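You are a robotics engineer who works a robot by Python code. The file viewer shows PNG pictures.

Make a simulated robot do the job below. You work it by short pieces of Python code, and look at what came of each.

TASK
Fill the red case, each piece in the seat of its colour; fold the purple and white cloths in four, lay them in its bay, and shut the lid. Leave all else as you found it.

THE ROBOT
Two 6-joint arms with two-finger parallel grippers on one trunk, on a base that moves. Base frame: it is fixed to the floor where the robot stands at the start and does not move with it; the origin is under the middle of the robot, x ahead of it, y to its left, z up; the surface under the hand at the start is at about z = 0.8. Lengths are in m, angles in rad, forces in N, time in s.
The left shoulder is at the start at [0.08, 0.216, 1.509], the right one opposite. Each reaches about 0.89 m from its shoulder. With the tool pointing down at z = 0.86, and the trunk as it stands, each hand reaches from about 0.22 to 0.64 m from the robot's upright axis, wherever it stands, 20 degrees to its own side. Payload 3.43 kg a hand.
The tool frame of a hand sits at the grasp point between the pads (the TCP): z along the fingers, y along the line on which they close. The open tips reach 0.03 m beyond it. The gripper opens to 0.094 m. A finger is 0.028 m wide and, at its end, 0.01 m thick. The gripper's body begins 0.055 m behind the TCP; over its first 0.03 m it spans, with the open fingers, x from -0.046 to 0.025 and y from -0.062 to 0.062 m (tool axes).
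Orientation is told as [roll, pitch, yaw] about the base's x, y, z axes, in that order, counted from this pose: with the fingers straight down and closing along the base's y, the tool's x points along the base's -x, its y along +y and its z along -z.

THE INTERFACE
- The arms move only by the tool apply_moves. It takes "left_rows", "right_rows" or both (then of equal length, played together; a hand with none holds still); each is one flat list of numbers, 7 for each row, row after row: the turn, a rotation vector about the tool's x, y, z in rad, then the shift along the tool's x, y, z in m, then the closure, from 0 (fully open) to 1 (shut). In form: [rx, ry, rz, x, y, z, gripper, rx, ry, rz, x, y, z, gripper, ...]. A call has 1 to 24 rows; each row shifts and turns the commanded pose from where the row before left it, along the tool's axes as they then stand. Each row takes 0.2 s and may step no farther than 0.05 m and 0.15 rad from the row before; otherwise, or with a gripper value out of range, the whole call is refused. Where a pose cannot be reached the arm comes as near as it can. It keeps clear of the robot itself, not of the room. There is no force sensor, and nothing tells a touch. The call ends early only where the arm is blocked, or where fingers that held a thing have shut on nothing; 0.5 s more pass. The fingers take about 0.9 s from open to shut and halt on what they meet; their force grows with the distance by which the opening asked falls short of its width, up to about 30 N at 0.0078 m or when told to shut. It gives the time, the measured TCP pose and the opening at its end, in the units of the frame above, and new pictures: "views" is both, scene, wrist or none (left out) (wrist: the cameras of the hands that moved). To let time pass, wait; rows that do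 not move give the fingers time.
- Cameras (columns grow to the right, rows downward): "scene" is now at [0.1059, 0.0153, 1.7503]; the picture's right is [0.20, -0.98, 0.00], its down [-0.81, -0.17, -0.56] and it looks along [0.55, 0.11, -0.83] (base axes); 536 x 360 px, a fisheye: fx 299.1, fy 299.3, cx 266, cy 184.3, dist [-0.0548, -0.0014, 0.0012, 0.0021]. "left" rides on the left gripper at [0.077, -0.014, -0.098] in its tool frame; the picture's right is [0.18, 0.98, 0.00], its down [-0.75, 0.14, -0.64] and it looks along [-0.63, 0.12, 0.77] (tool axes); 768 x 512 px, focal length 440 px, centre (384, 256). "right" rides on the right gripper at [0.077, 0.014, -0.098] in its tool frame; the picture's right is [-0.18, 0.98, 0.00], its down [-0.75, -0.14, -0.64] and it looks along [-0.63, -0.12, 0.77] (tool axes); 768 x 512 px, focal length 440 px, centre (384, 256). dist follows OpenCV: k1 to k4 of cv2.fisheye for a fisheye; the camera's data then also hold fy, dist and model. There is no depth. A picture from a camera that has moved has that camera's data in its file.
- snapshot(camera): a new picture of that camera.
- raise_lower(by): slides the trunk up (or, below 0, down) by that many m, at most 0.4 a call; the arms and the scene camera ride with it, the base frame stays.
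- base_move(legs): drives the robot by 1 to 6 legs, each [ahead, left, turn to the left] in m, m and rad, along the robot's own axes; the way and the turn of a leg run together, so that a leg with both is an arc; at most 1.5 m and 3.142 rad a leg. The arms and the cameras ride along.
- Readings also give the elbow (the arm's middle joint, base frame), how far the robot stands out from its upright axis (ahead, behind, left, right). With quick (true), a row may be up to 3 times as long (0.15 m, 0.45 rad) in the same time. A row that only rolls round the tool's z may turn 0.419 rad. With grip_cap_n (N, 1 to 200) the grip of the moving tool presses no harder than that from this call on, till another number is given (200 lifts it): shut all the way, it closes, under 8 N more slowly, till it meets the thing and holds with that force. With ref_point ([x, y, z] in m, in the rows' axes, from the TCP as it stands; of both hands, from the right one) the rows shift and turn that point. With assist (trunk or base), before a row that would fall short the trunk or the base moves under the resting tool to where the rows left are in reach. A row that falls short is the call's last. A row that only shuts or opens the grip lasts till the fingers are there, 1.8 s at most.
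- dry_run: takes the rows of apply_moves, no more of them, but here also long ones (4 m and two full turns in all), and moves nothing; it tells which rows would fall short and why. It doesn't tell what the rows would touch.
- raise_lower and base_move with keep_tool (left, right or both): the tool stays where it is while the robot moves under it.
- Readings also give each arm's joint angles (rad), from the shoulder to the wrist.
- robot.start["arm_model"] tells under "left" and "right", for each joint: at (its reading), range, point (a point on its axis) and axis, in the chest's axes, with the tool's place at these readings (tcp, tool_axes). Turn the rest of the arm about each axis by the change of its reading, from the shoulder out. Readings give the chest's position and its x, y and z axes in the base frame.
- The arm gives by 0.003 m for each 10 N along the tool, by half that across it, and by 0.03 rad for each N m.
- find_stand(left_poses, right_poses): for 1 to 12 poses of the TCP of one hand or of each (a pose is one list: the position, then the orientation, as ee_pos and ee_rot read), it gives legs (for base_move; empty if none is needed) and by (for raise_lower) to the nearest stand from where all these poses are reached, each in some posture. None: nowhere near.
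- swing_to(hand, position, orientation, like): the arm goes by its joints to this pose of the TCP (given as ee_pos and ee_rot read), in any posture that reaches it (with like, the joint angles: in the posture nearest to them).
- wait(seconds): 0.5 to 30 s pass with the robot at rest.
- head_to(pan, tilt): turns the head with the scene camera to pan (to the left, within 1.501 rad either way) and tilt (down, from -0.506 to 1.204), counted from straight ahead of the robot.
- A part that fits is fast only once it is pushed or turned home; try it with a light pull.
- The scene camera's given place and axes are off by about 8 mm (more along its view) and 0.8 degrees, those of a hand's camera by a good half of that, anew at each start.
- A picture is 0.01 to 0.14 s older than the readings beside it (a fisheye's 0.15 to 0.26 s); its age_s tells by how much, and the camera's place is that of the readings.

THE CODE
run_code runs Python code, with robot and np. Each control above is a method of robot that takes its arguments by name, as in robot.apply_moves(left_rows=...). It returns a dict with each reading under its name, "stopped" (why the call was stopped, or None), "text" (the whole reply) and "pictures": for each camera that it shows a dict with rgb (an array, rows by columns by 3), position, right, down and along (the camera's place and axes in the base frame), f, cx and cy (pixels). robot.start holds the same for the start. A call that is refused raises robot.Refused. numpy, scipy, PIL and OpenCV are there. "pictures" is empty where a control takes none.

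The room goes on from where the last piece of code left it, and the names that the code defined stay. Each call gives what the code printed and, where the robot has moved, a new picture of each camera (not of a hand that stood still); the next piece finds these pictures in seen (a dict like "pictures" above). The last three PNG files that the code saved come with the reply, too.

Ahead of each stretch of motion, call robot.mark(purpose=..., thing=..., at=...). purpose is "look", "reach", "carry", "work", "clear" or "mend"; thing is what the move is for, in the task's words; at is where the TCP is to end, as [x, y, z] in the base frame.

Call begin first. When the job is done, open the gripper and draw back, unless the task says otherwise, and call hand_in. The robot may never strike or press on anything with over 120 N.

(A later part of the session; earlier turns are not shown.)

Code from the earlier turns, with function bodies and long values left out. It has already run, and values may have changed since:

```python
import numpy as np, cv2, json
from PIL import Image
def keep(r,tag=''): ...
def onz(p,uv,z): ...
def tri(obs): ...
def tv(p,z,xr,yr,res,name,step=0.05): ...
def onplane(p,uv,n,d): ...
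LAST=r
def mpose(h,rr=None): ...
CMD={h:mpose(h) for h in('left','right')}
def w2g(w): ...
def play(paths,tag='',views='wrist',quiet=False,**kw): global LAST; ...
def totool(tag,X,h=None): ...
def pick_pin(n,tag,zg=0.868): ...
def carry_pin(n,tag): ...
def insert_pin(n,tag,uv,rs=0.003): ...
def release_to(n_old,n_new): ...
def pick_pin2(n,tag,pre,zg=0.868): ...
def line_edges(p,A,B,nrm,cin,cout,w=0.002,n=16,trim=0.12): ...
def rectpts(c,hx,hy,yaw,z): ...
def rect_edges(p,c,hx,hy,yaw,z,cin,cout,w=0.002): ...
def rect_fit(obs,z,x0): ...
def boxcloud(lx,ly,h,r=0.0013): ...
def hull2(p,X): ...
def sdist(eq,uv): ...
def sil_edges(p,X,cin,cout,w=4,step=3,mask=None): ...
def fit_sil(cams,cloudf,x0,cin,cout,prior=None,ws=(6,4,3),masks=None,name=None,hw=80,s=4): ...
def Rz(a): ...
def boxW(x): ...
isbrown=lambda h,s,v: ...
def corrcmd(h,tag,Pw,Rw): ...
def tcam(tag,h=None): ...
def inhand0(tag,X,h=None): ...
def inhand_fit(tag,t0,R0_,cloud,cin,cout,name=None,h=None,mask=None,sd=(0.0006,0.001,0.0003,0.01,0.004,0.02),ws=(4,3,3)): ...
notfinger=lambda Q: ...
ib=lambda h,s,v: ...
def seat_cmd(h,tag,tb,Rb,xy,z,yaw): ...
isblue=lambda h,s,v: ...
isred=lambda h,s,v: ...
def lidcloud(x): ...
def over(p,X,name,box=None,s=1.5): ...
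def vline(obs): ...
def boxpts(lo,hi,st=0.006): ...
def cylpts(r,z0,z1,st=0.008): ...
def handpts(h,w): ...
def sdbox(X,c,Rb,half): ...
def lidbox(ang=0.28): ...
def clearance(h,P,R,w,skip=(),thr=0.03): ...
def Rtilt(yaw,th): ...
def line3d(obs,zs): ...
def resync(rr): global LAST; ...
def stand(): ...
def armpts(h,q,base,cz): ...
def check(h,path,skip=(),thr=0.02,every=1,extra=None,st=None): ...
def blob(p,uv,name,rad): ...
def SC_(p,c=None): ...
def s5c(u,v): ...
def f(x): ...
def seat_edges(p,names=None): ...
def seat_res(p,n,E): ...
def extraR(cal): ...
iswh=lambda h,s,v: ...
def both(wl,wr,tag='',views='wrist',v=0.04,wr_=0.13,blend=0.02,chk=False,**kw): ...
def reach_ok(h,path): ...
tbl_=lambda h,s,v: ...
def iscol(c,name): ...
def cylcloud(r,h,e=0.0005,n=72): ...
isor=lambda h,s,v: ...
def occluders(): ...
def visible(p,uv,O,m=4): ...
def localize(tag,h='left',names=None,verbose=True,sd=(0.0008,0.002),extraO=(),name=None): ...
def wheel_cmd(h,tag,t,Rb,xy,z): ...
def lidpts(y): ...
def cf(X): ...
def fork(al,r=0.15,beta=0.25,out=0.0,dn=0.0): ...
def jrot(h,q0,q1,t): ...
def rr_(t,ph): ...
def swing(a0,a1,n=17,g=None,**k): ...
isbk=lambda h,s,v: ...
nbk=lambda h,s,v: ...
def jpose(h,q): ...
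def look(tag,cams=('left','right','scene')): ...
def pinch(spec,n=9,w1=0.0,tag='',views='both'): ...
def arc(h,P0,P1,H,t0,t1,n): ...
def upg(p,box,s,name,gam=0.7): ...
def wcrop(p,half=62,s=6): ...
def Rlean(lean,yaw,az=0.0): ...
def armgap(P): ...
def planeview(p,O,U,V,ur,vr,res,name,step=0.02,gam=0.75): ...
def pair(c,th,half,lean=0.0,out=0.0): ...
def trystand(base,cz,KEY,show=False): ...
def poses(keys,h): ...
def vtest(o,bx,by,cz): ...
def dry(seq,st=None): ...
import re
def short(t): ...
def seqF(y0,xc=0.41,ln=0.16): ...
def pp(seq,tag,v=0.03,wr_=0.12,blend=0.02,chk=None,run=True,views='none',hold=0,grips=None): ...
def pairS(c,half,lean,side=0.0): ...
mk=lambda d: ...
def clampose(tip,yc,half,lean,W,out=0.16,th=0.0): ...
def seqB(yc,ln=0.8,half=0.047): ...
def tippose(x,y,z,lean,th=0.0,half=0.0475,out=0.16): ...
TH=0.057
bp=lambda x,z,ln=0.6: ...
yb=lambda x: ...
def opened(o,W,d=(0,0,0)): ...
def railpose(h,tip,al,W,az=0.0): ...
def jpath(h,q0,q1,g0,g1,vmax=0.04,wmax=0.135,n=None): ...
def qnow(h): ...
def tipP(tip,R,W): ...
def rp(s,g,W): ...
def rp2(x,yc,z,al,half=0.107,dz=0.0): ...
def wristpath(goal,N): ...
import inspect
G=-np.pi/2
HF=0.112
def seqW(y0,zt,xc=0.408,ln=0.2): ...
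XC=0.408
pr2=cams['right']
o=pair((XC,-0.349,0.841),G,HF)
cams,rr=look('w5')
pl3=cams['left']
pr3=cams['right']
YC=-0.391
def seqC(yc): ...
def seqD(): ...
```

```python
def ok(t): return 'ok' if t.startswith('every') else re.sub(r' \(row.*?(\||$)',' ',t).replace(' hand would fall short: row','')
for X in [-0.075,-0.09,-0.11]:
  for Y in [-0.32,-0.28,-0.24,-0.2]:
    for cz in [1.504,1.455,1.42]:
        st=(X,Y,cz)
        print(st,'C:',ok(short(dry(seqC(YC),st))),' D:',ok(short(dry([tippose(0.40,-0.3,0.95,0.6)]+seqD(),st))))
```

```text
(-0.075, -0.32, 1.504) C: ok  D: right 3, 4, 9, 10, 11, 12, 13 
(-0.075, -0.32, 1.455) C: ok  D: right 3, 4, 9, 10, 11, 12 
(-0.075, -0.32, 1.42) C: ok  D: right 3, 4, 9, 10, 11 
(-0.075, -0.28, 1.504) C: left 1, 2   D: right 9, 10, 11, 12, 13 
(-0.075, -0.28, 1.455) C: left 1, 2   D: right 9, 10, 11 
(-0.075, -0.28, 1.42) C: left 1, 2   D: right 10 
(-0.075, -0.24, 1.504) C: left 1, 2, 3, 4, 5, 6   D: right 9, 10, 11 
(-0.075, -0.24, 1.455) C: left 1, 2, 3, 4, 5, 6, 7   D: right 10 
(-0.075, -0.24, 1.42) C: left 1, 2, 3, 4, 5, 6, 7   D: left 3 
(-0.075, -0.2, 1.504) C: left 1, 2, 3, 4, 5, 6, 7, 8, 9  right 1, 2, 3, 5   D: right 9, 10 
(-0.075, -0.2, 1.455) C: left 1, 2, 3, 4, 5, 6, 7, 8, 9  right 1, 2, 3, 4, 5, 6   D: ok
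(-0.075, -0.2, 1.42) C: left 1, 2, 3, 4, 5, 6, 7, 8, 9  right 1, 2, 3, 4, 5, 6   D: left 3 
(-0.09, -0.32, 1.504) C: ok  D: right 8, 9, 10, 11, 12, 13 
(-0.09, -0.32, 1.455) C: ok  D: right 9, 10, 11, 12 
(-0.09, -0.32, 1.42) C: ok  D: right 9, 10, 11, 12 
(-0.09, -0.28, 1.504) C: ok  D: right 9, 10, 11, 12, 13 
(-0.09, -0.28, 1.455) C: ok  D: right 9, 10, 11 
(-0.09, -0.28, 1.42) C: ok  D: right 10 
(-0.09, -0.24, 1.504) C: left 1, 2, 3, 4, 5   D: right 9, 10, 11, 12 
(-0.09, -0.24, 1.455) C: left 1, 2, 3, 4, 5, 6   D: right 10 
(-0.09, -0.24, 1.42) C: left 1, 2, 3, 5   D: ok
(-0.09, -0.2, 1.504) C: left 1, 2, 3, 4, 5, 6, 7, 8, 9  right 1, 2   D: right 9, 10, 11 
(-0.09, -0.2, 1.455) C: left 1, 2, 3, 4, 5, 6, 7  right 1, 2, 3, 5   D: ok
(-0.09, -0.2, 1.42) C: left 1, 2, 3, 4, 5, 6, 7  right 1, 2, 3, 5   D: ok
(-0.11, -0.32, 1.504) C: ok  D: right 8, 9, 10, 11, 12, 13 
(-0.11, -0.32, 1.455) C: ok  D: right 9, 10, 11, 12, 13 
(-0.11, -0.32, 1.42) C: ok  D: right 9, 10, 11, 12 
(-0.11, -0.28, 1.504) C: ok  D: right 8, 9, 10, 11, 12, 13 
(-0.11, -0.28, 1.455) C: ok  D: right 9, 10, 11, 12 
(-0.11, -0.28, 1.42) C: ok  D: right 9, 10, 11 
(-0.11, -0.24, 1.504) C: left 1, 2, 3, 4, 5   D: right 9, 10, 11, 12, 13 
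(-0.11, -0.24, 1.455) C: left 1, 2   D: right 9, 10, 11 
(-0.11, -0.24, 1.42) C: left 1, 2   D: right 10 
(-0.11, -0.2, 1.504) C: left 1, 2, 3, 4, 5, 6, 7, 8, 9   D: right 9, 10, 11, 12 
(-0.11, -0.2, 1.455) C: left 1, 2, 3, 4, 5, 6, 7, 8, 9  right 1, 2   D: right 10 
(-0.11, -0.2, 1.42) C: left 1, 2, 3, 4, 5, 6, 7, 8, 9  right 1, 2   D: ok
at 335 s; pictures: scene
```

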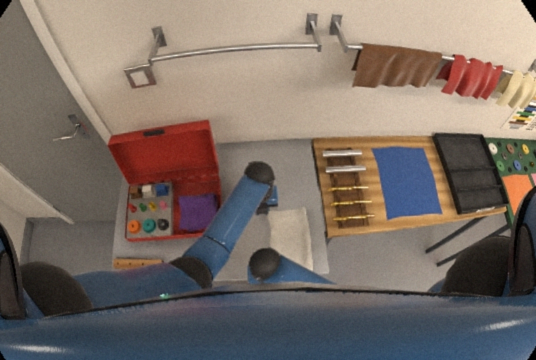

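```python
for st in [(-0.04,-0.12,1.504),(-0.06,-0.10,1.504),(-0.02,-0.10,1.504),(-0.04,-0.16,1.504)]:
    print(st,ok(short(dry([tippose(0.40,-0.3,0.95,0.6)]+seqD()[1:],st))))
(x0,y0,th),c0=stand(); dd=Rz(-th)@[-0.08-x0,-0.322-y0,0]
robot.mark(purpose='reach',thing='white cloth',at=[0.27,YC,0.83])
rr=robot.base_move(legs=[[float(dd[0]),float(dd[1]),0]]);resync(rr);keep(rr,'w6')
print(rr['stopped'],stand(),CMD['left'][0],CMD['right'][0])
```

```text
(-0.04, -0.12, 1.504) ok
(-0.06, -0.1, 1.504) ok
(-0.02, -0.1, 1.504) ok
(-0.04, -0.16, 1.504) ok
None ((-0.0854, -0.3191, np.float64(0.016200202784002315)), 1.5043) [ 0.3686 -0.3208  0.8764] [ 0.1447 -0.3199  0.876 ]
at 337 s; pictures: scene, right, left
```

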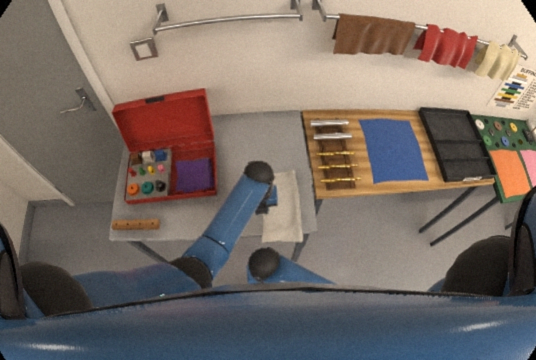

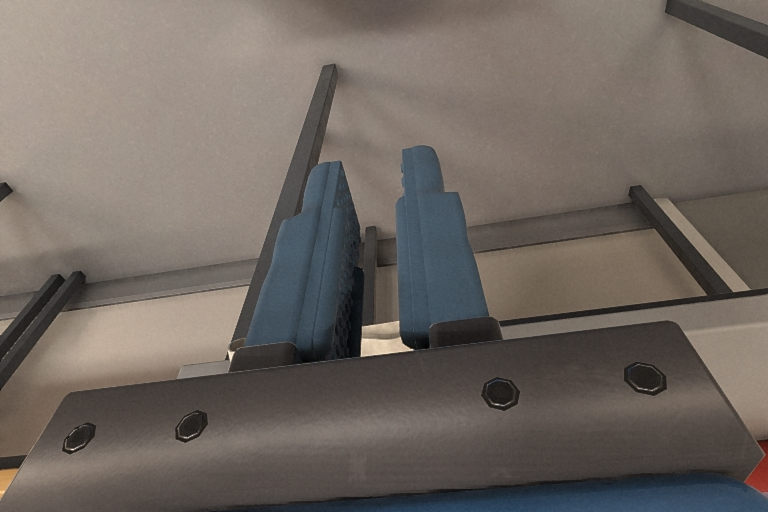

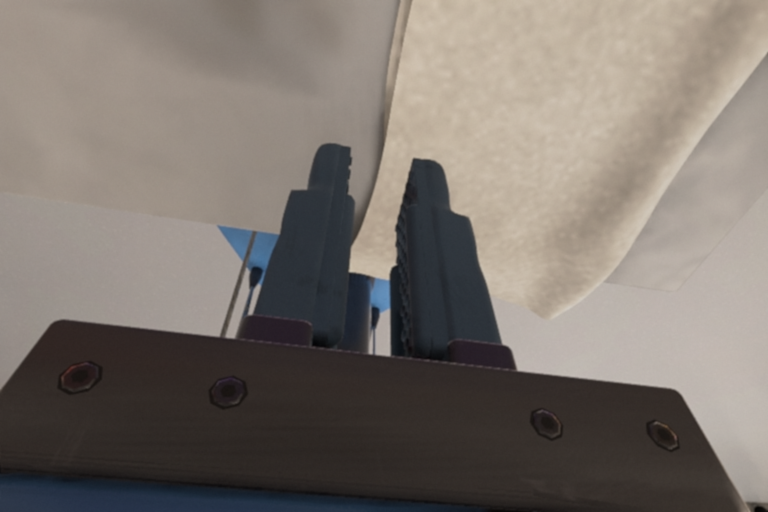

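```python
YC=-0.391
e=clampose((0.258,0.805),YC,0.0475,0.78,0.074);print({h:e[h][0] for h in e})
seq=[pair((0.256,-0.34,0.885),-1.0,0.10,0.15,0.05),pair((0.255,-0.365,0.882),-0.45,0.078,0.42,0.11),pair((0.258,-0.385,0.87),-0.08,0.055,0.68,0.15),e]
gr=[w2g(0.035),w2g(0.055),w2g(0.07),w2g(0.074)]
P=pp(seq,'x',v=0.035,wr_=0.13,chk=2,run=False,grips=gr)
```

```text
{'left': array([ 0.2635, -0.3387,  0.8521]), 'right': array([ 0.2635, -0.4433,  0.8521])}
left
0 [ 0.365 -0.317  0.877]  [-0.54  0.23  1.21 -0.   -1.43 -2.56] {}
2 [ 0.354 -0.303  0.881]  [-0.52  0.15  1.33 -0.01 -1.42 -2.33] {}
4 [ 0.342 -0.289  0.884]  [-0.52  0.07  1.44 -0.02 -1.41 -2.11] {}
6 [ 0.323 -0.289  0.884]  [-0.55 -0.03  1.54 -0.04 -1.31 -1.86] {}
8 [ 0.303 -0.292  0.883]  [-0.61 -0.13  1.62 -0.09 -1.19 -1.57] {}
10 [ 0.284 -0.301  0.88 ]  [-0.71 -0.2   1.65 -0.2  -1.05 -1.23] {}
12 [ 0.27  -0.32   0.873]  [-0.86 -0.24  1.61 -0.41 -0.89 -0.78] {}
14 [ 0.263 -0.336  0.858]  [-0.99 -0.23  1.48 -0.72 -0.78 -0.28] {}
15 [ 0.263 -0.339  0.852]  [-1.02 -0.22  1.43 -0.81 -0.76 -0.16] {}
right
0 [ 0.148 -0.328  0.877]  [-0.94 -0.27  1.76 -0.02 -1.47  0.89] {}
2 [ 0.159 -0.359  0.881]  [-0.88 -0.35  1.83 -0.08 -1.41  0.6 ] {}
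4 [ 0.17  -0.389  0.884]  [-0.78 -0.43  1.88 -0.12 -1.32  0.29] {}
6 [ 0.188 -0.408  0.884]  [-0.71 -0.47  1.89 -0.18 -1.19  0.02] {}
8 [ 0.208 -0.424  0.883]  [-0.62 -0.5   1.88 -0.21 -1.02 -0.27] {}
10 [ 0.227 -0.436  0.88 ]  [-0.52 -0.52  1.84 -0.21 -0.84 -0.57] {}
12 [ 0.244 -0.438  0.873]  [-0.48 -0.52  1.77 -0.28 -0.66 -0.76] {}
14 [ 0.26  -0.442  0.858]  [-0.43 -0.49  1.65 -0.37 -0.43 -0.88] {}
15 [ 0.263 -0.443  0.852]  [-0.42 -0.48  1.61 -0.42 -0.37 -0.87] {}
[28, 44, 60, 77, 94, 103, 93, 85, 79, 76, 68, 57, 46, 37, 33, 31]
16 rows: every row is in reach
at 337 s; pictures: scene
```

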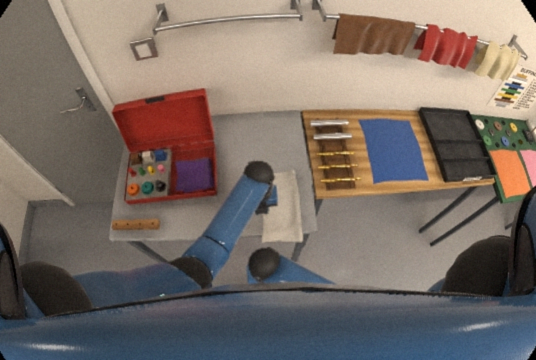

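```python
robot.mark(purpose='reach',thing='white cloth',at=[0.2635,-0.339,0.852])
rr=play(P,'w7','none')
cams,rr=look('w7')
Image.fromarray(cams['scene']['rgb']).resize((1608,1080),Image.LANCZOS).save('s.png')
```

```text
left pos [ 0.265  -0.3383  0.8518] rot [0.784, -0.112, -1.682] w 0.0731 | meas-cmd mm [ 1.5  0.4 -0.3] rot [0.002 0.002 0.002] q [-1.012, -0.236, 0.0, 1.443, -0.813, -0.782, -0.138]
right pos [ 0.2657 -0.4436  0.8514] rot [-0.782, -0.117, 1.688] w 0.0731 | meas-cmd mm [ 2.2 -0.3 -0.7] rot [0.003 0.005 0.005] q [-0.44, -0.466, 0.0, 1.599, -0.375, -0.379, -0.92]
t 340.7 chest [-0.0821, -0.3187, 1.5043] stopped None
at 341 s; pictures: scene, right, left, s.png
```

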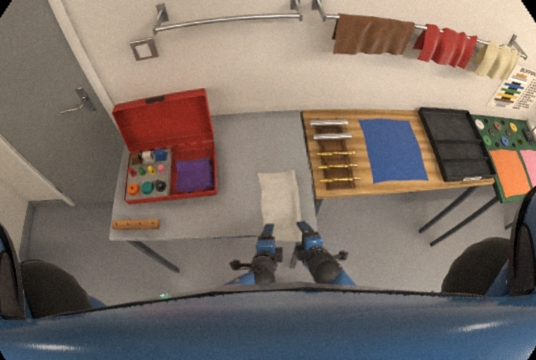

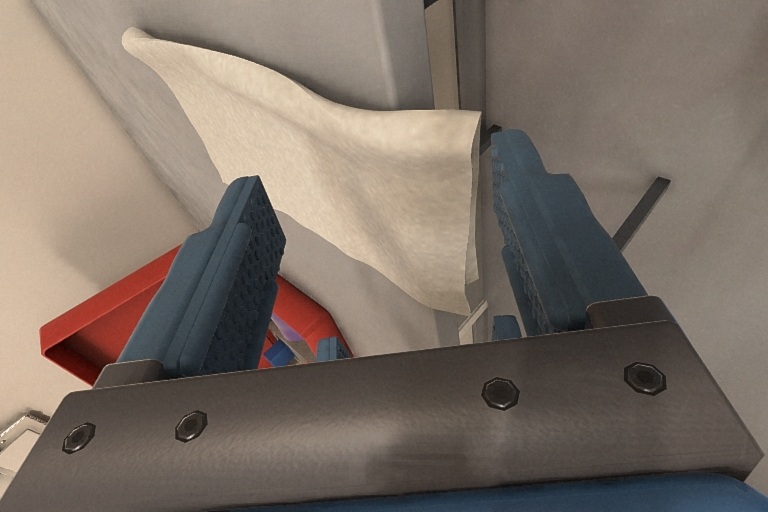

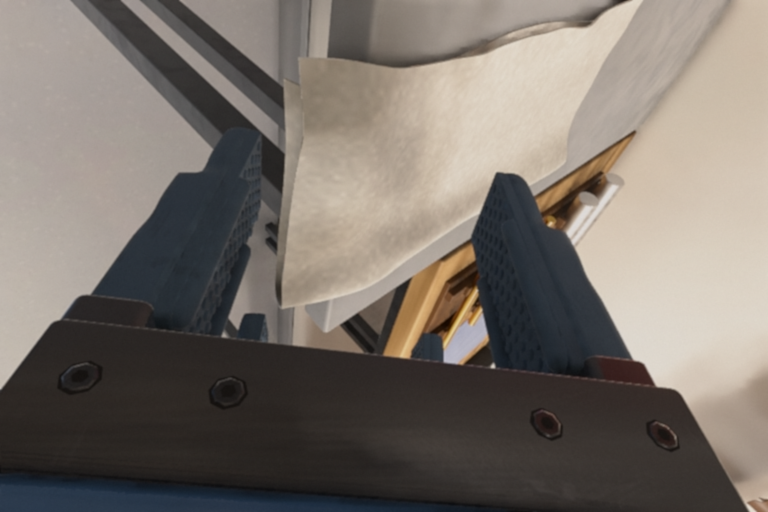

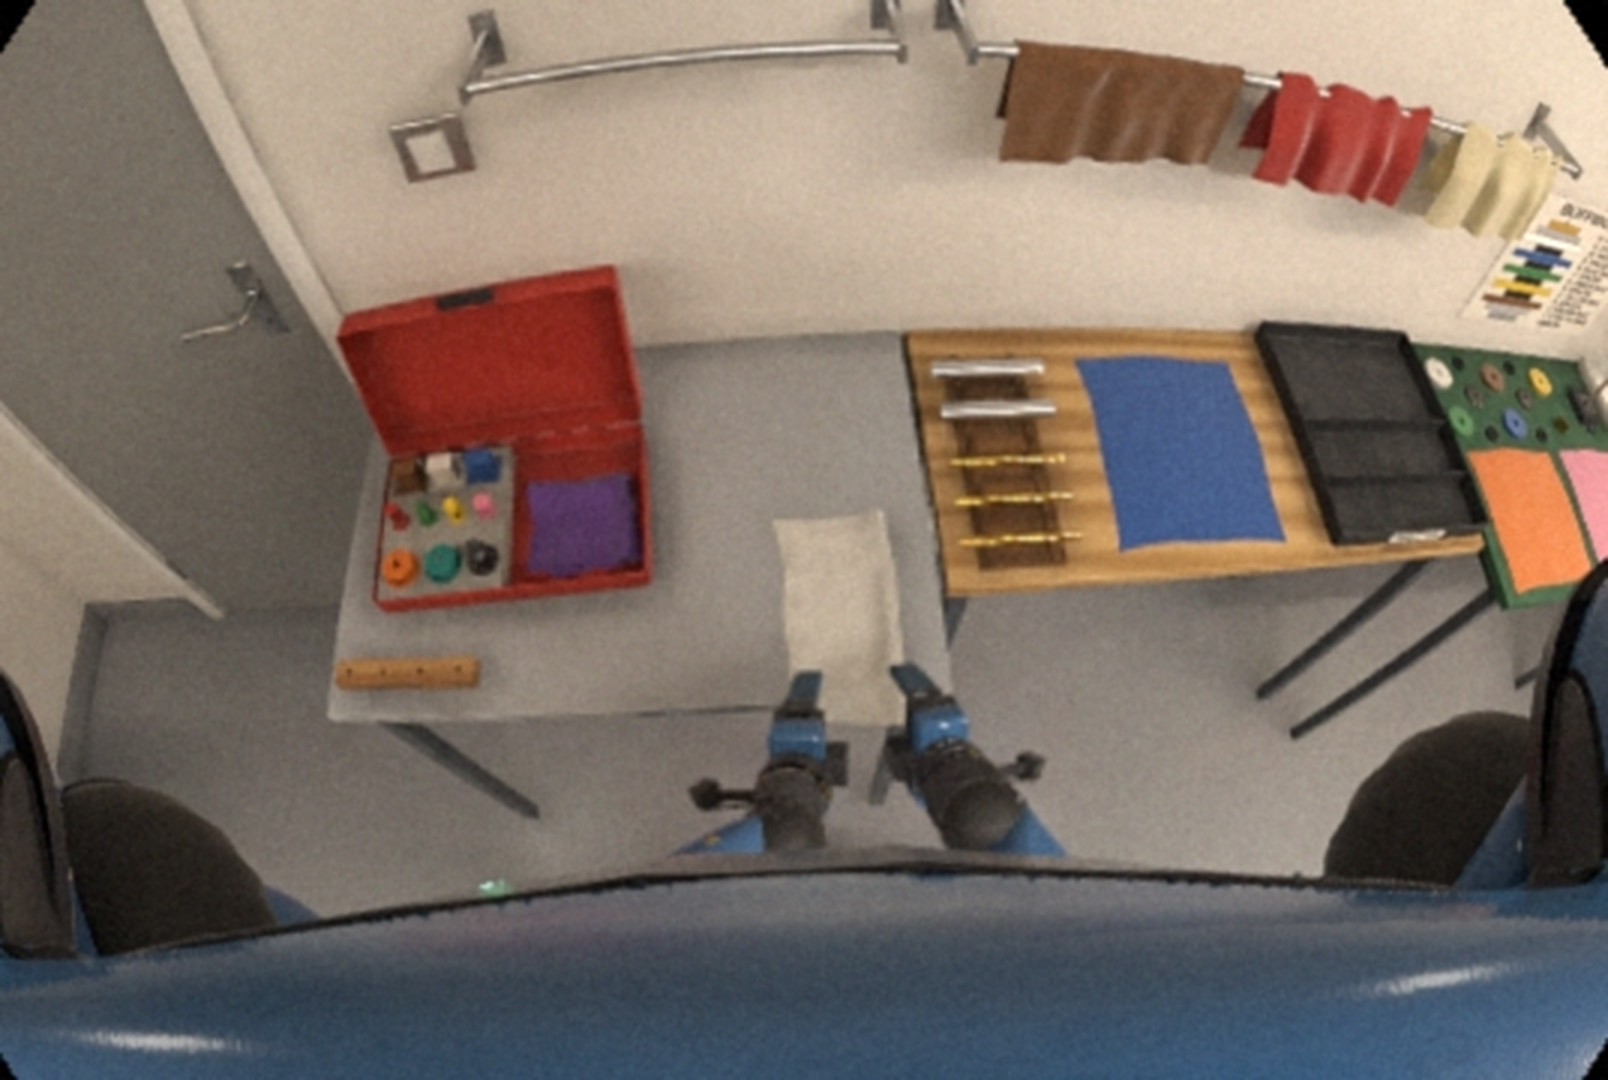

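```python
pl4=cams['left'];pr4=cams['right']
print('top corner',tri([(pl4,(299,57)),(pr4,(468,315))]))
print('bottom corner',tri([(pl4,(284,79)),(pr4,(479,280))]))
print('fold corner',tri([(pl4,(281,307)),(pr4,(481,112))]))
# table edge lines: planes through the cameras
for p,us in [(pl4,[(333,5),(329,55)]),(pl4,[(310,5),(308,55)]),(pl4,[(281,5),(280,55)]),(pr4,[(379,5),(393,105)]),(pr4,[(424,30),(432,105)])]:
    print([np.round(onz(p,u,0.7997),4) for u in us],[np.round(onplane(p,u,[1,0,0],0.304),4) for u in us])
print('table corner', onz(pl4,(328,331),0.7997), onplane(pl4,(306,308),[1,0,0],0.304))
upg(pl4,(220,0,460,340),3,'a.png');upg(pr4,(330,0,570,350),3,'b.png')
```

```text
top corner (array([ 0.2823, -0.3146,  0.7924]), array([0.001, 0.001]))
bottom corner (array([ 0.2855, -0.33  ,  0.778 ]), array([0., 0.]))
fold corner (array([ 0.2735, -0.4499,  0.7919]), array([0.0013, 0.0013]))
[array([ 0.2869, -0.2968,  0.7997]), array([ 0.287 , -0.3113,  0.7997])] [array([ 0.304 , -0.3066,  0.7796]), array([ 0.304 , -0.3239,  0.7797])]
[array([ 0.2787, -0.2958,  0.7997]), array([ 0.2789, -0.3098,  0.7997])] [array([ 0.304 , -0.3115,  0.7671]), array([ 0.304 , -0.3297,  0.7673])]
[array([ 0.2694, -0.2947,  0.7997]), array([ 0.2691, -0.3079,  0.7997])] [array([ 0.304 , -0.3185,  0.7491]), array([ 0.304 , -0.3385,  0.7484])]
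[array([ 0.3029, -0.4834,  0.7997]), array([ 0.3051, -0.4484,  0.7997])] [array([ 0.304 , -0.4829,  0.7987]), array([ 0.304 , -0.4493,  0.8007])]
[array([ 0.2858, -0.4785,  0.7997]), array([ 0.2861, -0.4537,  0.7997])] [array([ 0.304 , -0.4668,  0.7795]), array([ 0.304 , -0.4373,  0.7799])]
table corner [ 0.3057 -0.4975  0.7997] [ 0.304  -0.4954  0.7782]
at 341 s; pictures: a.png, b.png
```

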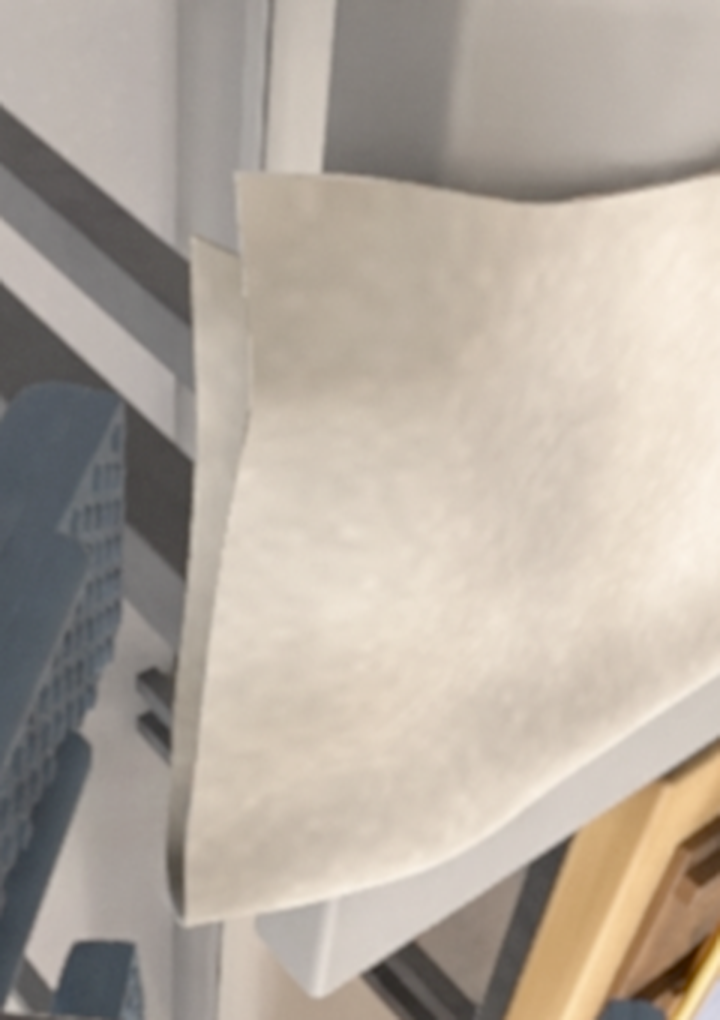

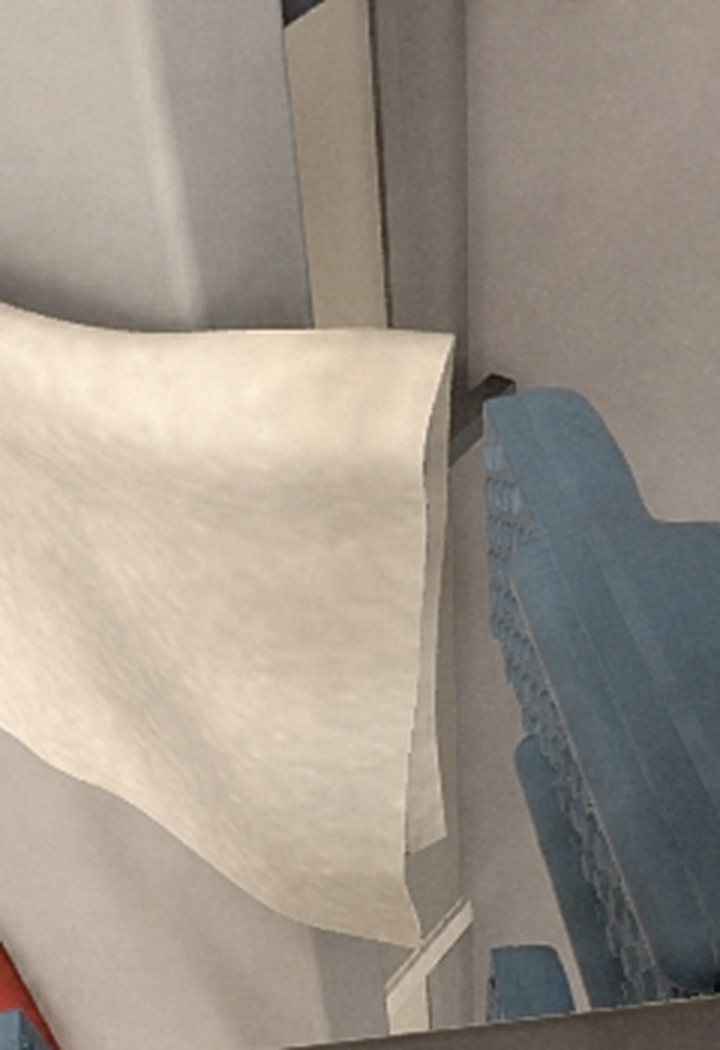

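```python
YC=-0.390
def cp(x,z,W): return clampose((x,z),YC,0.0475,0.78,W)
def cseq(steps):
    S=[cp(*s) for s in steps];return {h:[o[h] for o in S] for h in ['left','right']}
steps=[(0.261,0.793,0.074),(0.266,0.777,0.074),(0.277,0.770,0.074),(0.288,0.769,0.074),(0.2935,0.769,0.074)]
P=cseq(steps);print(short(dry([{h:P[h][i] for h in P} for i in range(len(steps))])))
robot.mark(purpose='reach',thing='white cloth',at=[0.299,-0.338,0.816])
rr=play(P,'w8','none')
cams,rr=look('w8',('left','right'))
```

```text
every row is in reach
left pos [ 0.3004 -0.3373  0.8152] rot [0.782, -0.112, -1.682] w 0.0731 | meas-cmd mm [ 1.4  0.4 -0.9] rot [0.002 0.004 0.001] q [-0.89, -0.127, 0.0, 1.215, -0.881, -0.618, -0.112]
right pos [ 0.3016 -0.4421  0.8156] rot [-0.78, -0.117, 1.686] w 0.0731 | meas-cmd mm [ 2.6  0.2 -0.5] rot [0.003 0.007 0.003] q [-0.365, -0.328, 0.0, 1.382, -0.298, -0.281, -1.035]
t 342.4 chest [-0.0819, -0.3188, 1.5043] stopped None
at 342 s; pictures: scene, right, left
```

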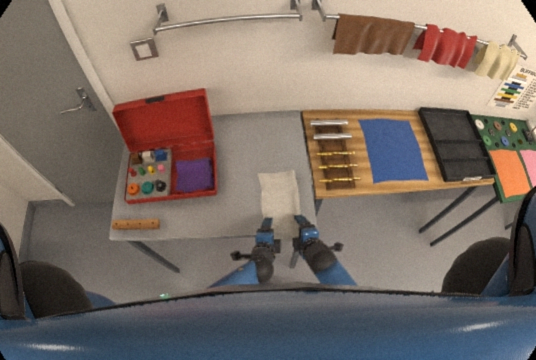

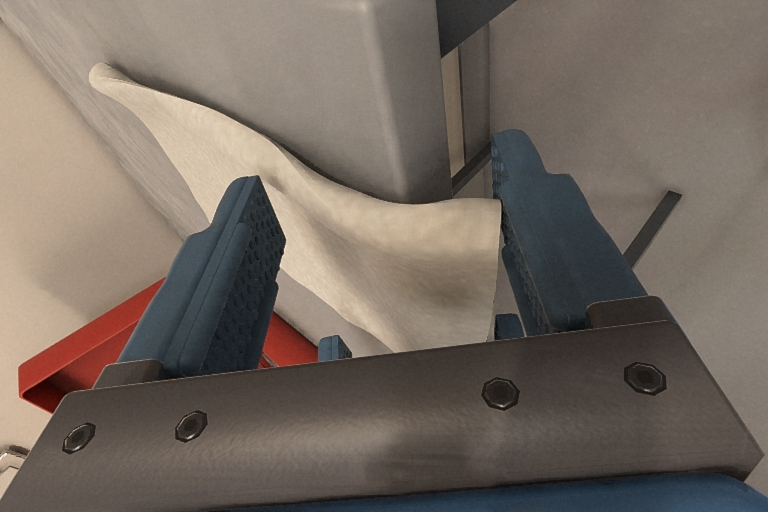

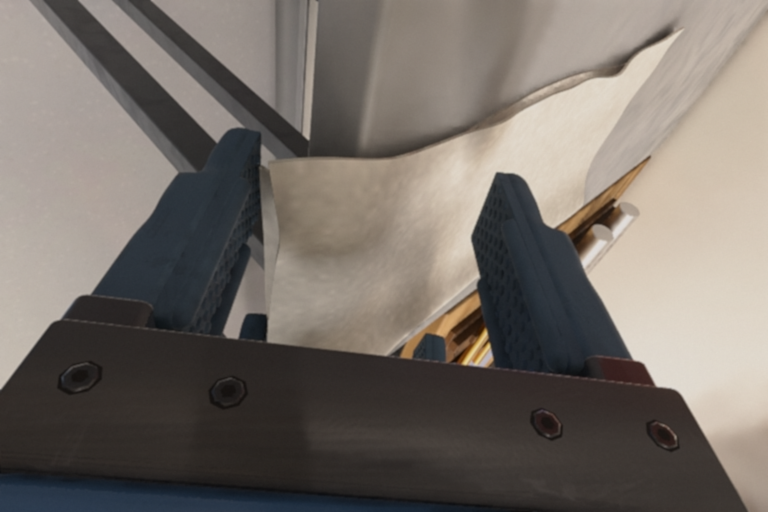

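```python
steps=[(0.2925,0.776,0.067),(0.2905,0.784,0.058),(0.291,0.792,0.048),(0.294,0.798,0.039),(0.2965,0.8025,0.030)]
robot.mark(purpose='reach',thing='white cloth',at=[0.281,-0.338,0.828])
rr=play(cseq(steps),'w9','none')
cams,rr=look('w9',('left','right'))
```

```text
left pos [ 0.288  -0.3365  0.8337] rot [0.78, -0.11, -1.682] w 0.0299 | meas-cmd mm [ 1.7  1.2 -0.4] rot [0.004 0.006 0.001] q [-0.929, -0.18, 0.0, 1.333, -0.827, -0.689, -0.161]
right pos [ 0.288  -0.4422  0.8329] rot [-0.789, -0.114, 1.688] w 0.0295 | meas-cmd mm [ 1.7  0.1 -1.2] rot [ 0.001 -0.002  0.004] q [-0.396, -0.387, 0.0, 1.484, -0.344, -0.323, -0.977]
t 344.0 chest [-0.0819, -0.3188, 1.5043] stopped None
at 344 s; pictures: scene, right, left
```

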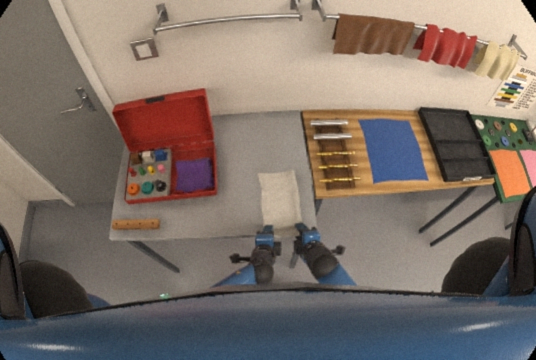

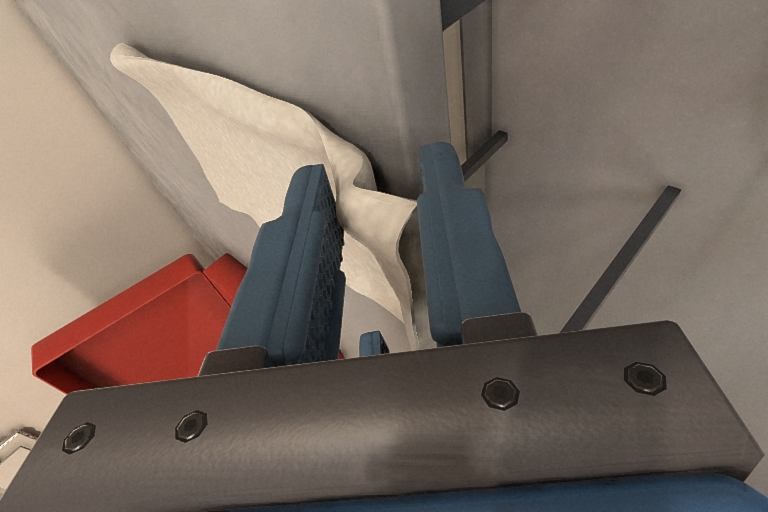

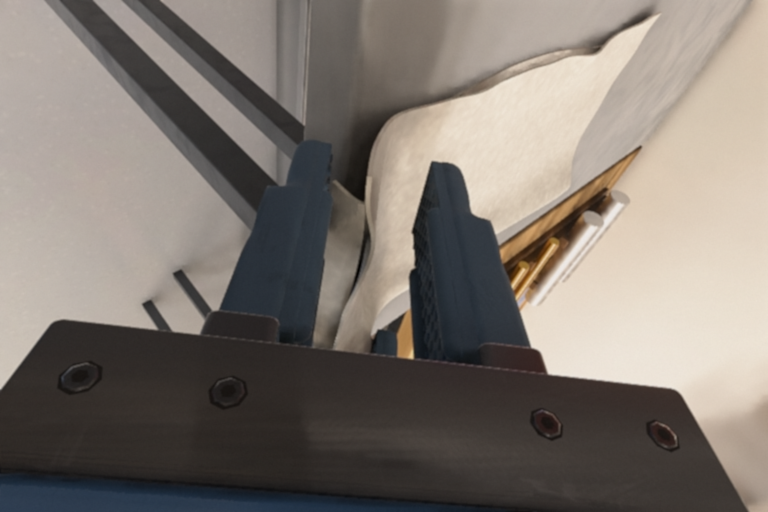

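```python
pl5=cams['left'];pr5=cams['right']
upg(pl5,(260,80,500,360),4,'a.png');upg(pr5,(260,80,500,360),4,'b.png')
for h,p,us,yy in [('left',pl5,[(333,182),(350,195),(364,205),(366,180),(375,140),(392,116),(430,104)],-0.329),('right',pr5,[(416,203),(395,197),(376,190),(368,160),(345,140),(353,184)],-0.451)]:
    print(h,[np.round(onplane(p,u,[0,1,0],yy)[[0,2]],4) for u in us])
print([np.round(onplane(pl5,u,[0,1,0],-0.316)[[0,2]],4) for u in [(367,177),(375,140),(392,116),(430,104)]])
```

```text
left [array([0.2894, 0.8122]), array([0.2901, 0.8191]), array([0.2909, 0.8244]), array([0.2985, 0.8166]), array([0.3145, 0.8028]), array([0.3297, 0.7951]), array([0.349 , 0.7959])]
right [array([0.2837, 0.8195]), array([0.2904, 0.8208]), array([0.2973, 0.8216]), array([0.3092, 0.8127]), array([0.3238, 0.809 ]), array([0.3053, 0.8233])]
[array([0.2877, 0.8264]), array([0.3002, 0.8156]), array([0.3131, 0.809 ]), array([0.3294, 0.8097])]
at 344 s; pictures: a.png, b.png
```

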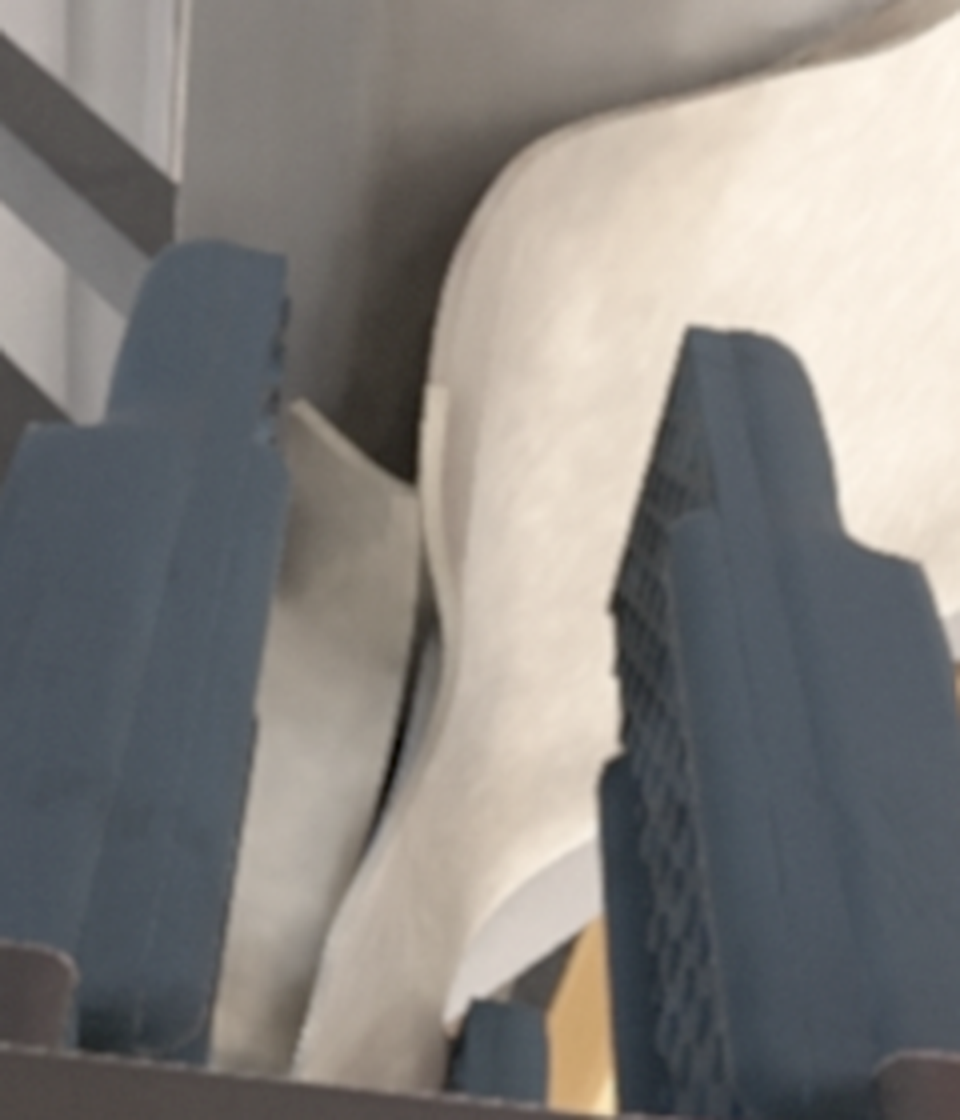

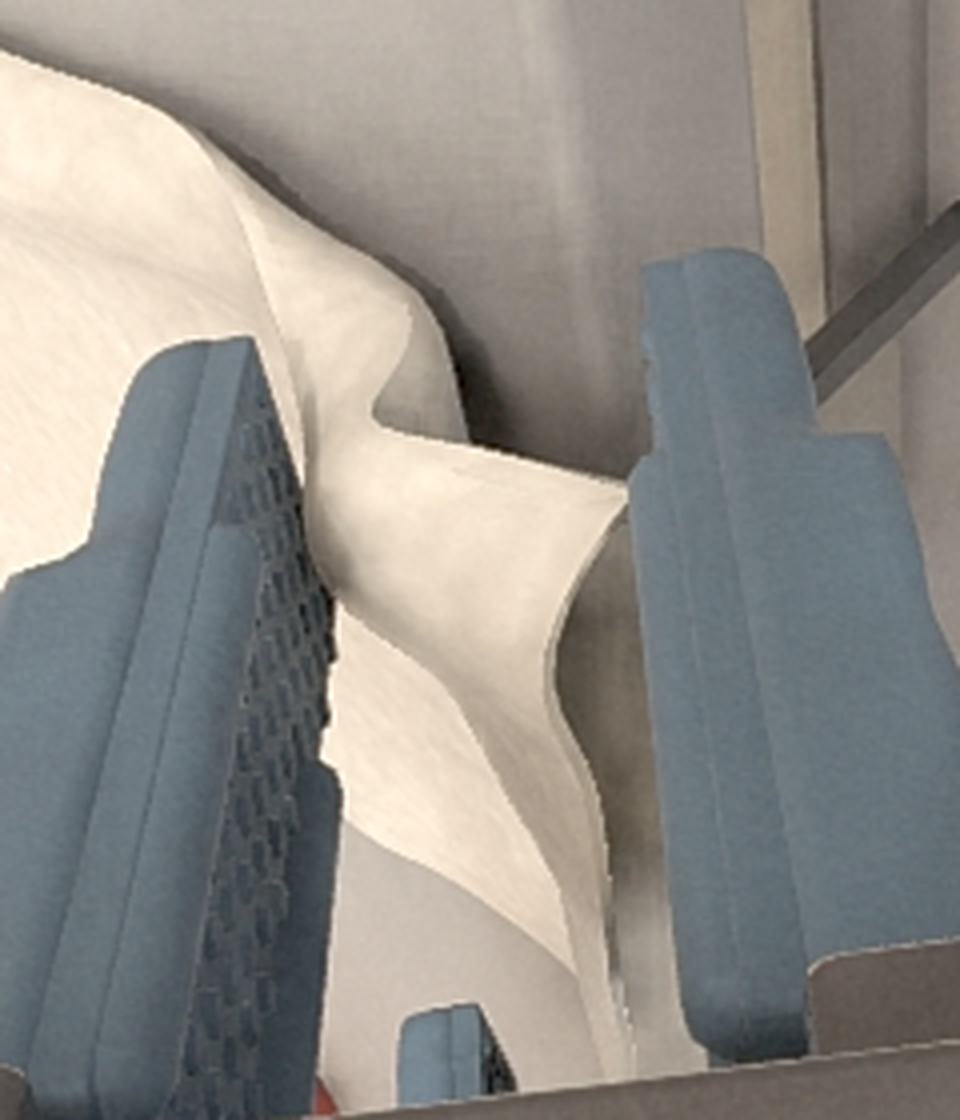

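```python
steps=[(0.2935,0.8075,0.027),(0.2895,0.8135,0.024)]
robot.mark(purpose='reach',thing='white cloth',at=[0.277,-0.338,0.843])
rr=play(cseq(steps),'w10','none')
cams,rr=look('w10',('left','right'))
pl5=cams['left'];pr5=cams['right']
upg(pl5,(260,80,500,360),4,'a.png');upg(pr5,(260,80,500,360),4,'b.png')
```

```text
left pos [ 0.279  -0.3367  0.8418] rot [0.78, -0.11, -1.682] w 0.0238 | meas-cmd mm [ 1.8  1.  -1.2] rot [0.004 0.006 0.001] q [-0.96, -0.206, 0.0, 1.386, -0.815, -0.73, -0.161]
right pos [ 0.2798 -0.4423  0.8419] rot [-0.787, -0.115, 1.688] w 0.0238 | meas-cmd mm [ 2.6 -0.  -1.1] rot [ 0.002 -0.     0.004] q [-0.415, -0.421, 0.0, 1.538, -0.361, -0.349, -0.949]
t 345.1 chest [-0.0815, -0.3189, 1.5043] stopped None
at 345 s; pictures: scene, right, left, a.png, b.png
```

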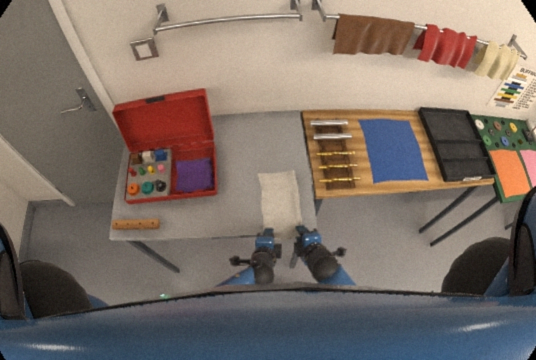

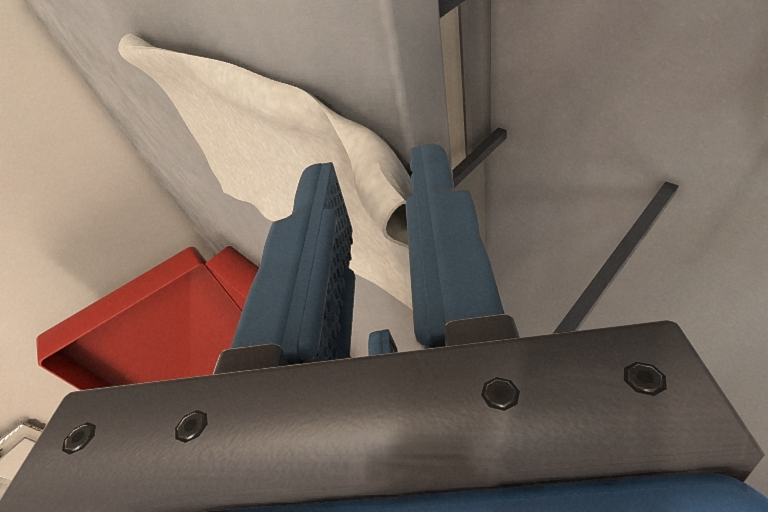

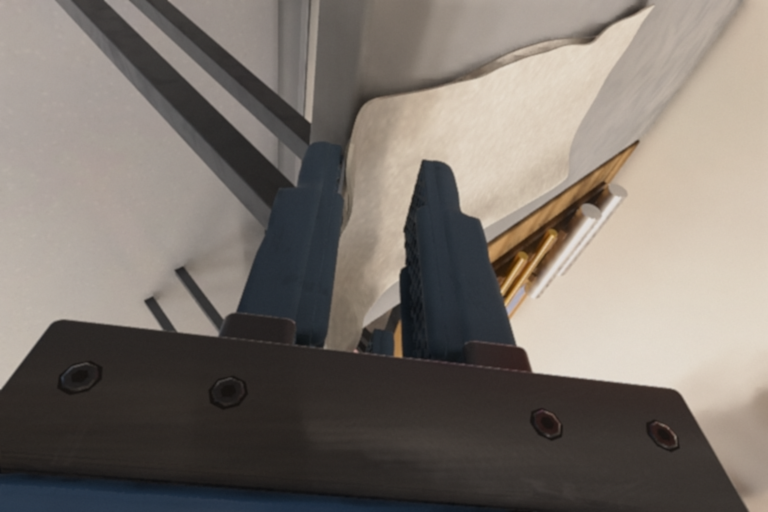

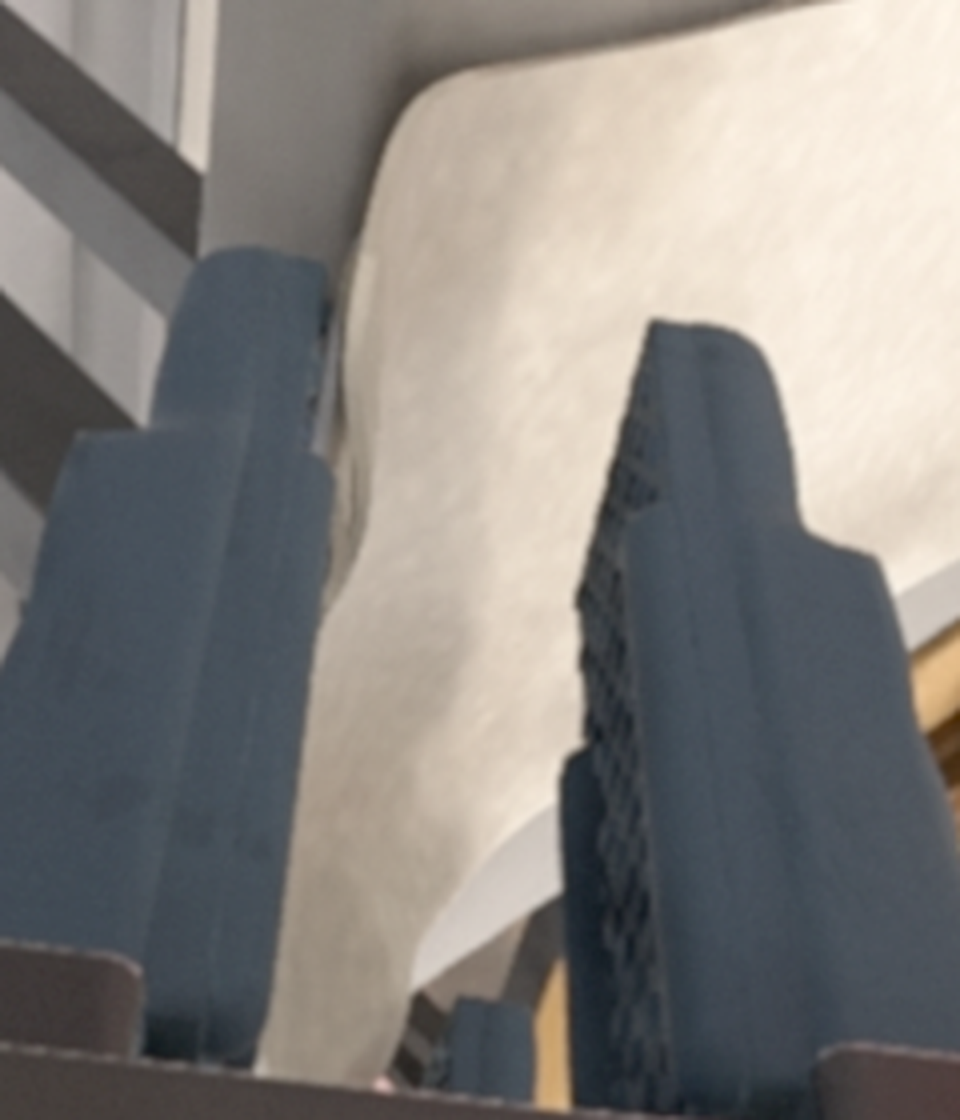

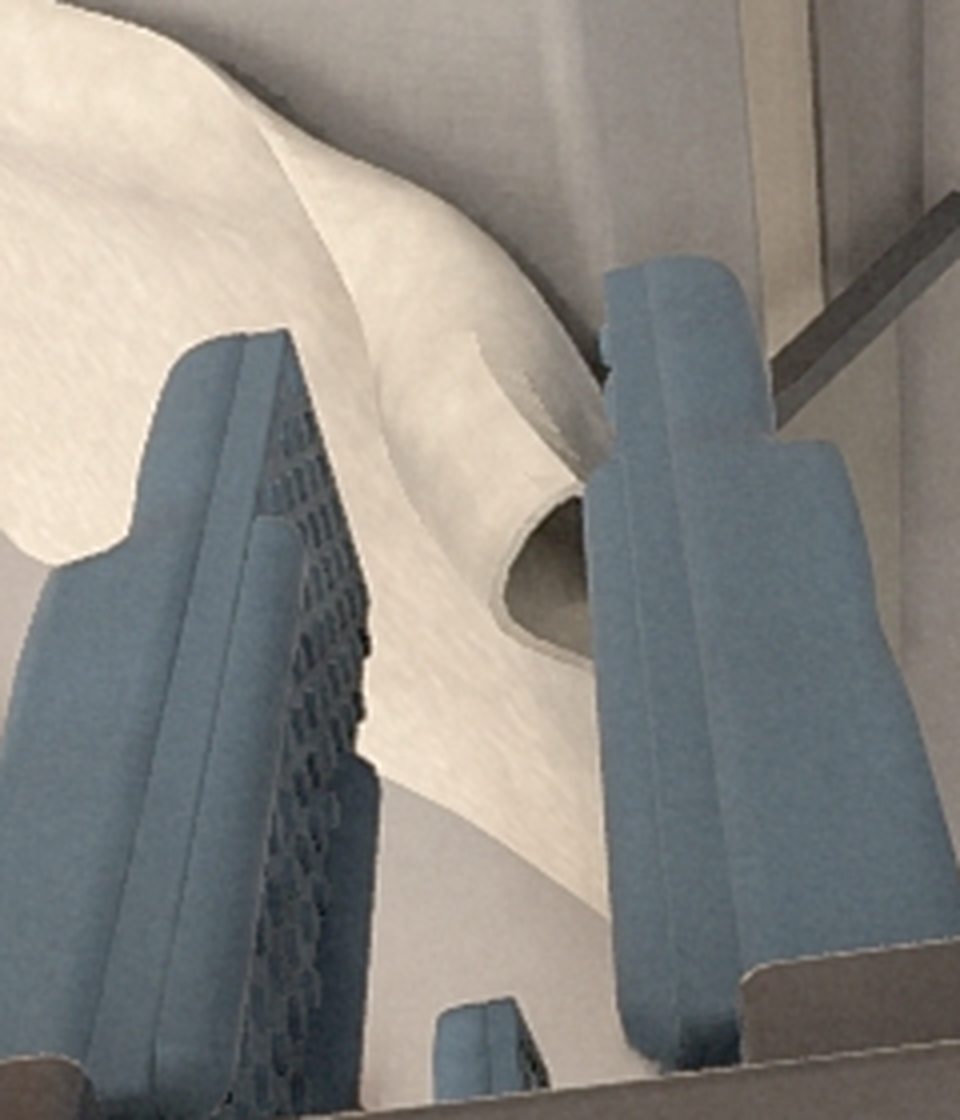

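```python
def tl(h,X):
    P,R=mpose(h,rr);return np.round(R.T@(np.array(X)-P),4)
for yy in [-0.314,-0.318]: X=onplane(pl5,(351,144),[0,1,0],yy);print('top corner',np.round(X,4),tl('left',X))
for u in [(353,195),(351,215),(345,228)]:
    for yy in [-0.33,-0.34,-0.35,-0.36]:
        X=onplane(pl5,u,[0,1,0],yy);print(u,yy,np.round(X,4),tl('left',X))
for u in [(405,203),(385,230),(407,246)]:
    for yy in [-0.45,-0.44,-0.43,-0.42]:
        X=onplane(pr5,u,[0,1,0],yy);print(u,yy,np.round(X,4),tl('right',X))
upg(pl5,(300,110,400,270),7,'a.png',1.0)
upg(cams and SC_(robot.snapshot(camera='scene')['pictures']['scene']),(235,160,335,270),9,'b.png',1.0)
```

```text
Traceback (most recent call last):
  File "code207", line 4, in <module>
    for yy in [-0.314,-0.318]: X=onplane(pl5,(351,144),[0,1,0],yy);print('top corner',np.round(X,4),tl('left',X))
                                                                                                    ~~^^^^^^^^^^
  File "code207", line 3, in tl
    P,R=mpose(h,rr);return np.round(R.T@(np.array(X)-P),4)
        ~~~~~^^^^^^
  File "code8", line 6, in mpose
    return np.array(rr[h+'_ee_pos'],float),rpy2R(rr[h+'_ee_rot'])
                    ~~^^^^^^^^^^^^^
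KeyError: 'left_ee_pos'
at 345 s; pictures: none, as the robot has not moved
```

```python
def tl(h,X):
    P,R=mpose(h,LAST);return np.round(R.T@(np.array(X)-P),4)
for yy in [-0.314,-0.318]: X=onplane(pl5,(351,144),[0,1,0],yy);print('top corner',np.round(X,4),tl('left',X))
for u in [(353,195),(351,215),(345,228)]:
    for yy in [-0.33,-0.34,-0.35,-0.36]:
        X=onplane(pl5,u,[0,1,0],yy);print(u,yy,np.round(X,4),tl('left',X))
for u in [(405,203),(385,230),(407,246)]:
    for yy in [-0.45,-0.44,-0.43,-0.42]:
        X=onplane(pr5,u,[0,1,0],yy);print(u,yy,np.round(X,4),tl('right',X))
upg(pl5,(300,110,400,270),7,'a.png',1.0)
```

```text
top corner [ 0.2817 -0.314   0.824 ] [ 0.0247 -0.0105  0.0109]
top corner [ 0.2857 -0.318   0.82  ] [ 0.0216 -0.0105  0.0171]
(353, 195) -0.33 [ 0.2825 -0.33    0.827 ] [ 0.0086 -0.0079  0.0118]
(353, 195) -0.34 [ 0.2906 -0.34    0.8192] [ 0.0005 -0.0075  0.0245]
(353, 195) -0.35 [ 0.2988 -0.35    0.8114] [-0.0076 -0.0071  0.0372]
(353, 195) -0.36 [ 0.307  -0.36    0.8036] [-0.0157 -0.0067  0.0499]
(351, 215) -0.33 [ 0.2767 -0.33    0.833 ] [ 0.0073 -0.0078  0.0036]
(351, 215) -0.34 [ 0.2842 -0.34    0.8259] [-0.0009 -0.0074  0.0153]
(351, 215) -0.35 [ 0.2917 -0.35    0.8188] [-0.0092 -0.007   0.0271]
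(351, 215) -0.36 [ 0.2992 -0.36    0.8117] [-0.0175 -0.0066  0.0388]
(345, 228) -0.33 [ 0.2721 -0.33    0.836 ] [ 0.0065 -0.009  -0.0016]
(345, 228) -0.34 [ 0.2791 -0.34    0.8292] [-0.0019 -0.0087  0.0095]
(345, 228) -0.35 [ 0.2861 -0.35    0.8224] [-0.0102 -0.0085  0.0207]
(345, 228) -0.36 [ 0.293  -0.36    0.8156] [-0.0186 -0.0082  0.0318]
(405, 203) -0.45 [ 0.279  -0.45    0.8294] [0.0089 0.0094 0.007 ]
(405, 203) -0.44 [ 0.2872 -0.44    0.8223] [0.0008 0.0085 0.0193]
(405, 203) -0.43 [ 0.2954 -0.43    0.8152] [-0.0073  0.0077  0.0315]
(405, 203) -0.42 [ 0.3035 -0.42    0.8081] [-0.0154  0.0069  0.0438]
(385, 230) -0.45 [ 0.2768 -0.45    0.8402] [ 0.0074  0.0034 -0.0021]
(385, 230) -0.44 [ 0.2847 -0.44    0.8344] [-0.0008  0.0018  0.009 ]
(385, 230) -0.43 [ 0.2926 -0.43    0.8286] [-0.0091  0.0003  0.0202]
(385, 230) -0.42 [ 0.3005 -0.42    0.8228] [-0.0174 -0.0013  0.0314]
(407, 246) -0.45 [ 0.268  -0.45    0.8411] [ 0.0063  0.0089 -0.0089]
(407, 246) -0.44 [ 0.2749 -0.44    0.8355] [-0.0021  0.008   0.0015]
(407, 246) -0.43 [ 0.2818 -0.43    0.8298] [-0.0105  0.0071  0.0119]
(407, 246) -0.42 [ 0.2886 -0.42    0.8241] [-0.0189  0.0062  0.0223]
at 345 s; pictures: a.png
```

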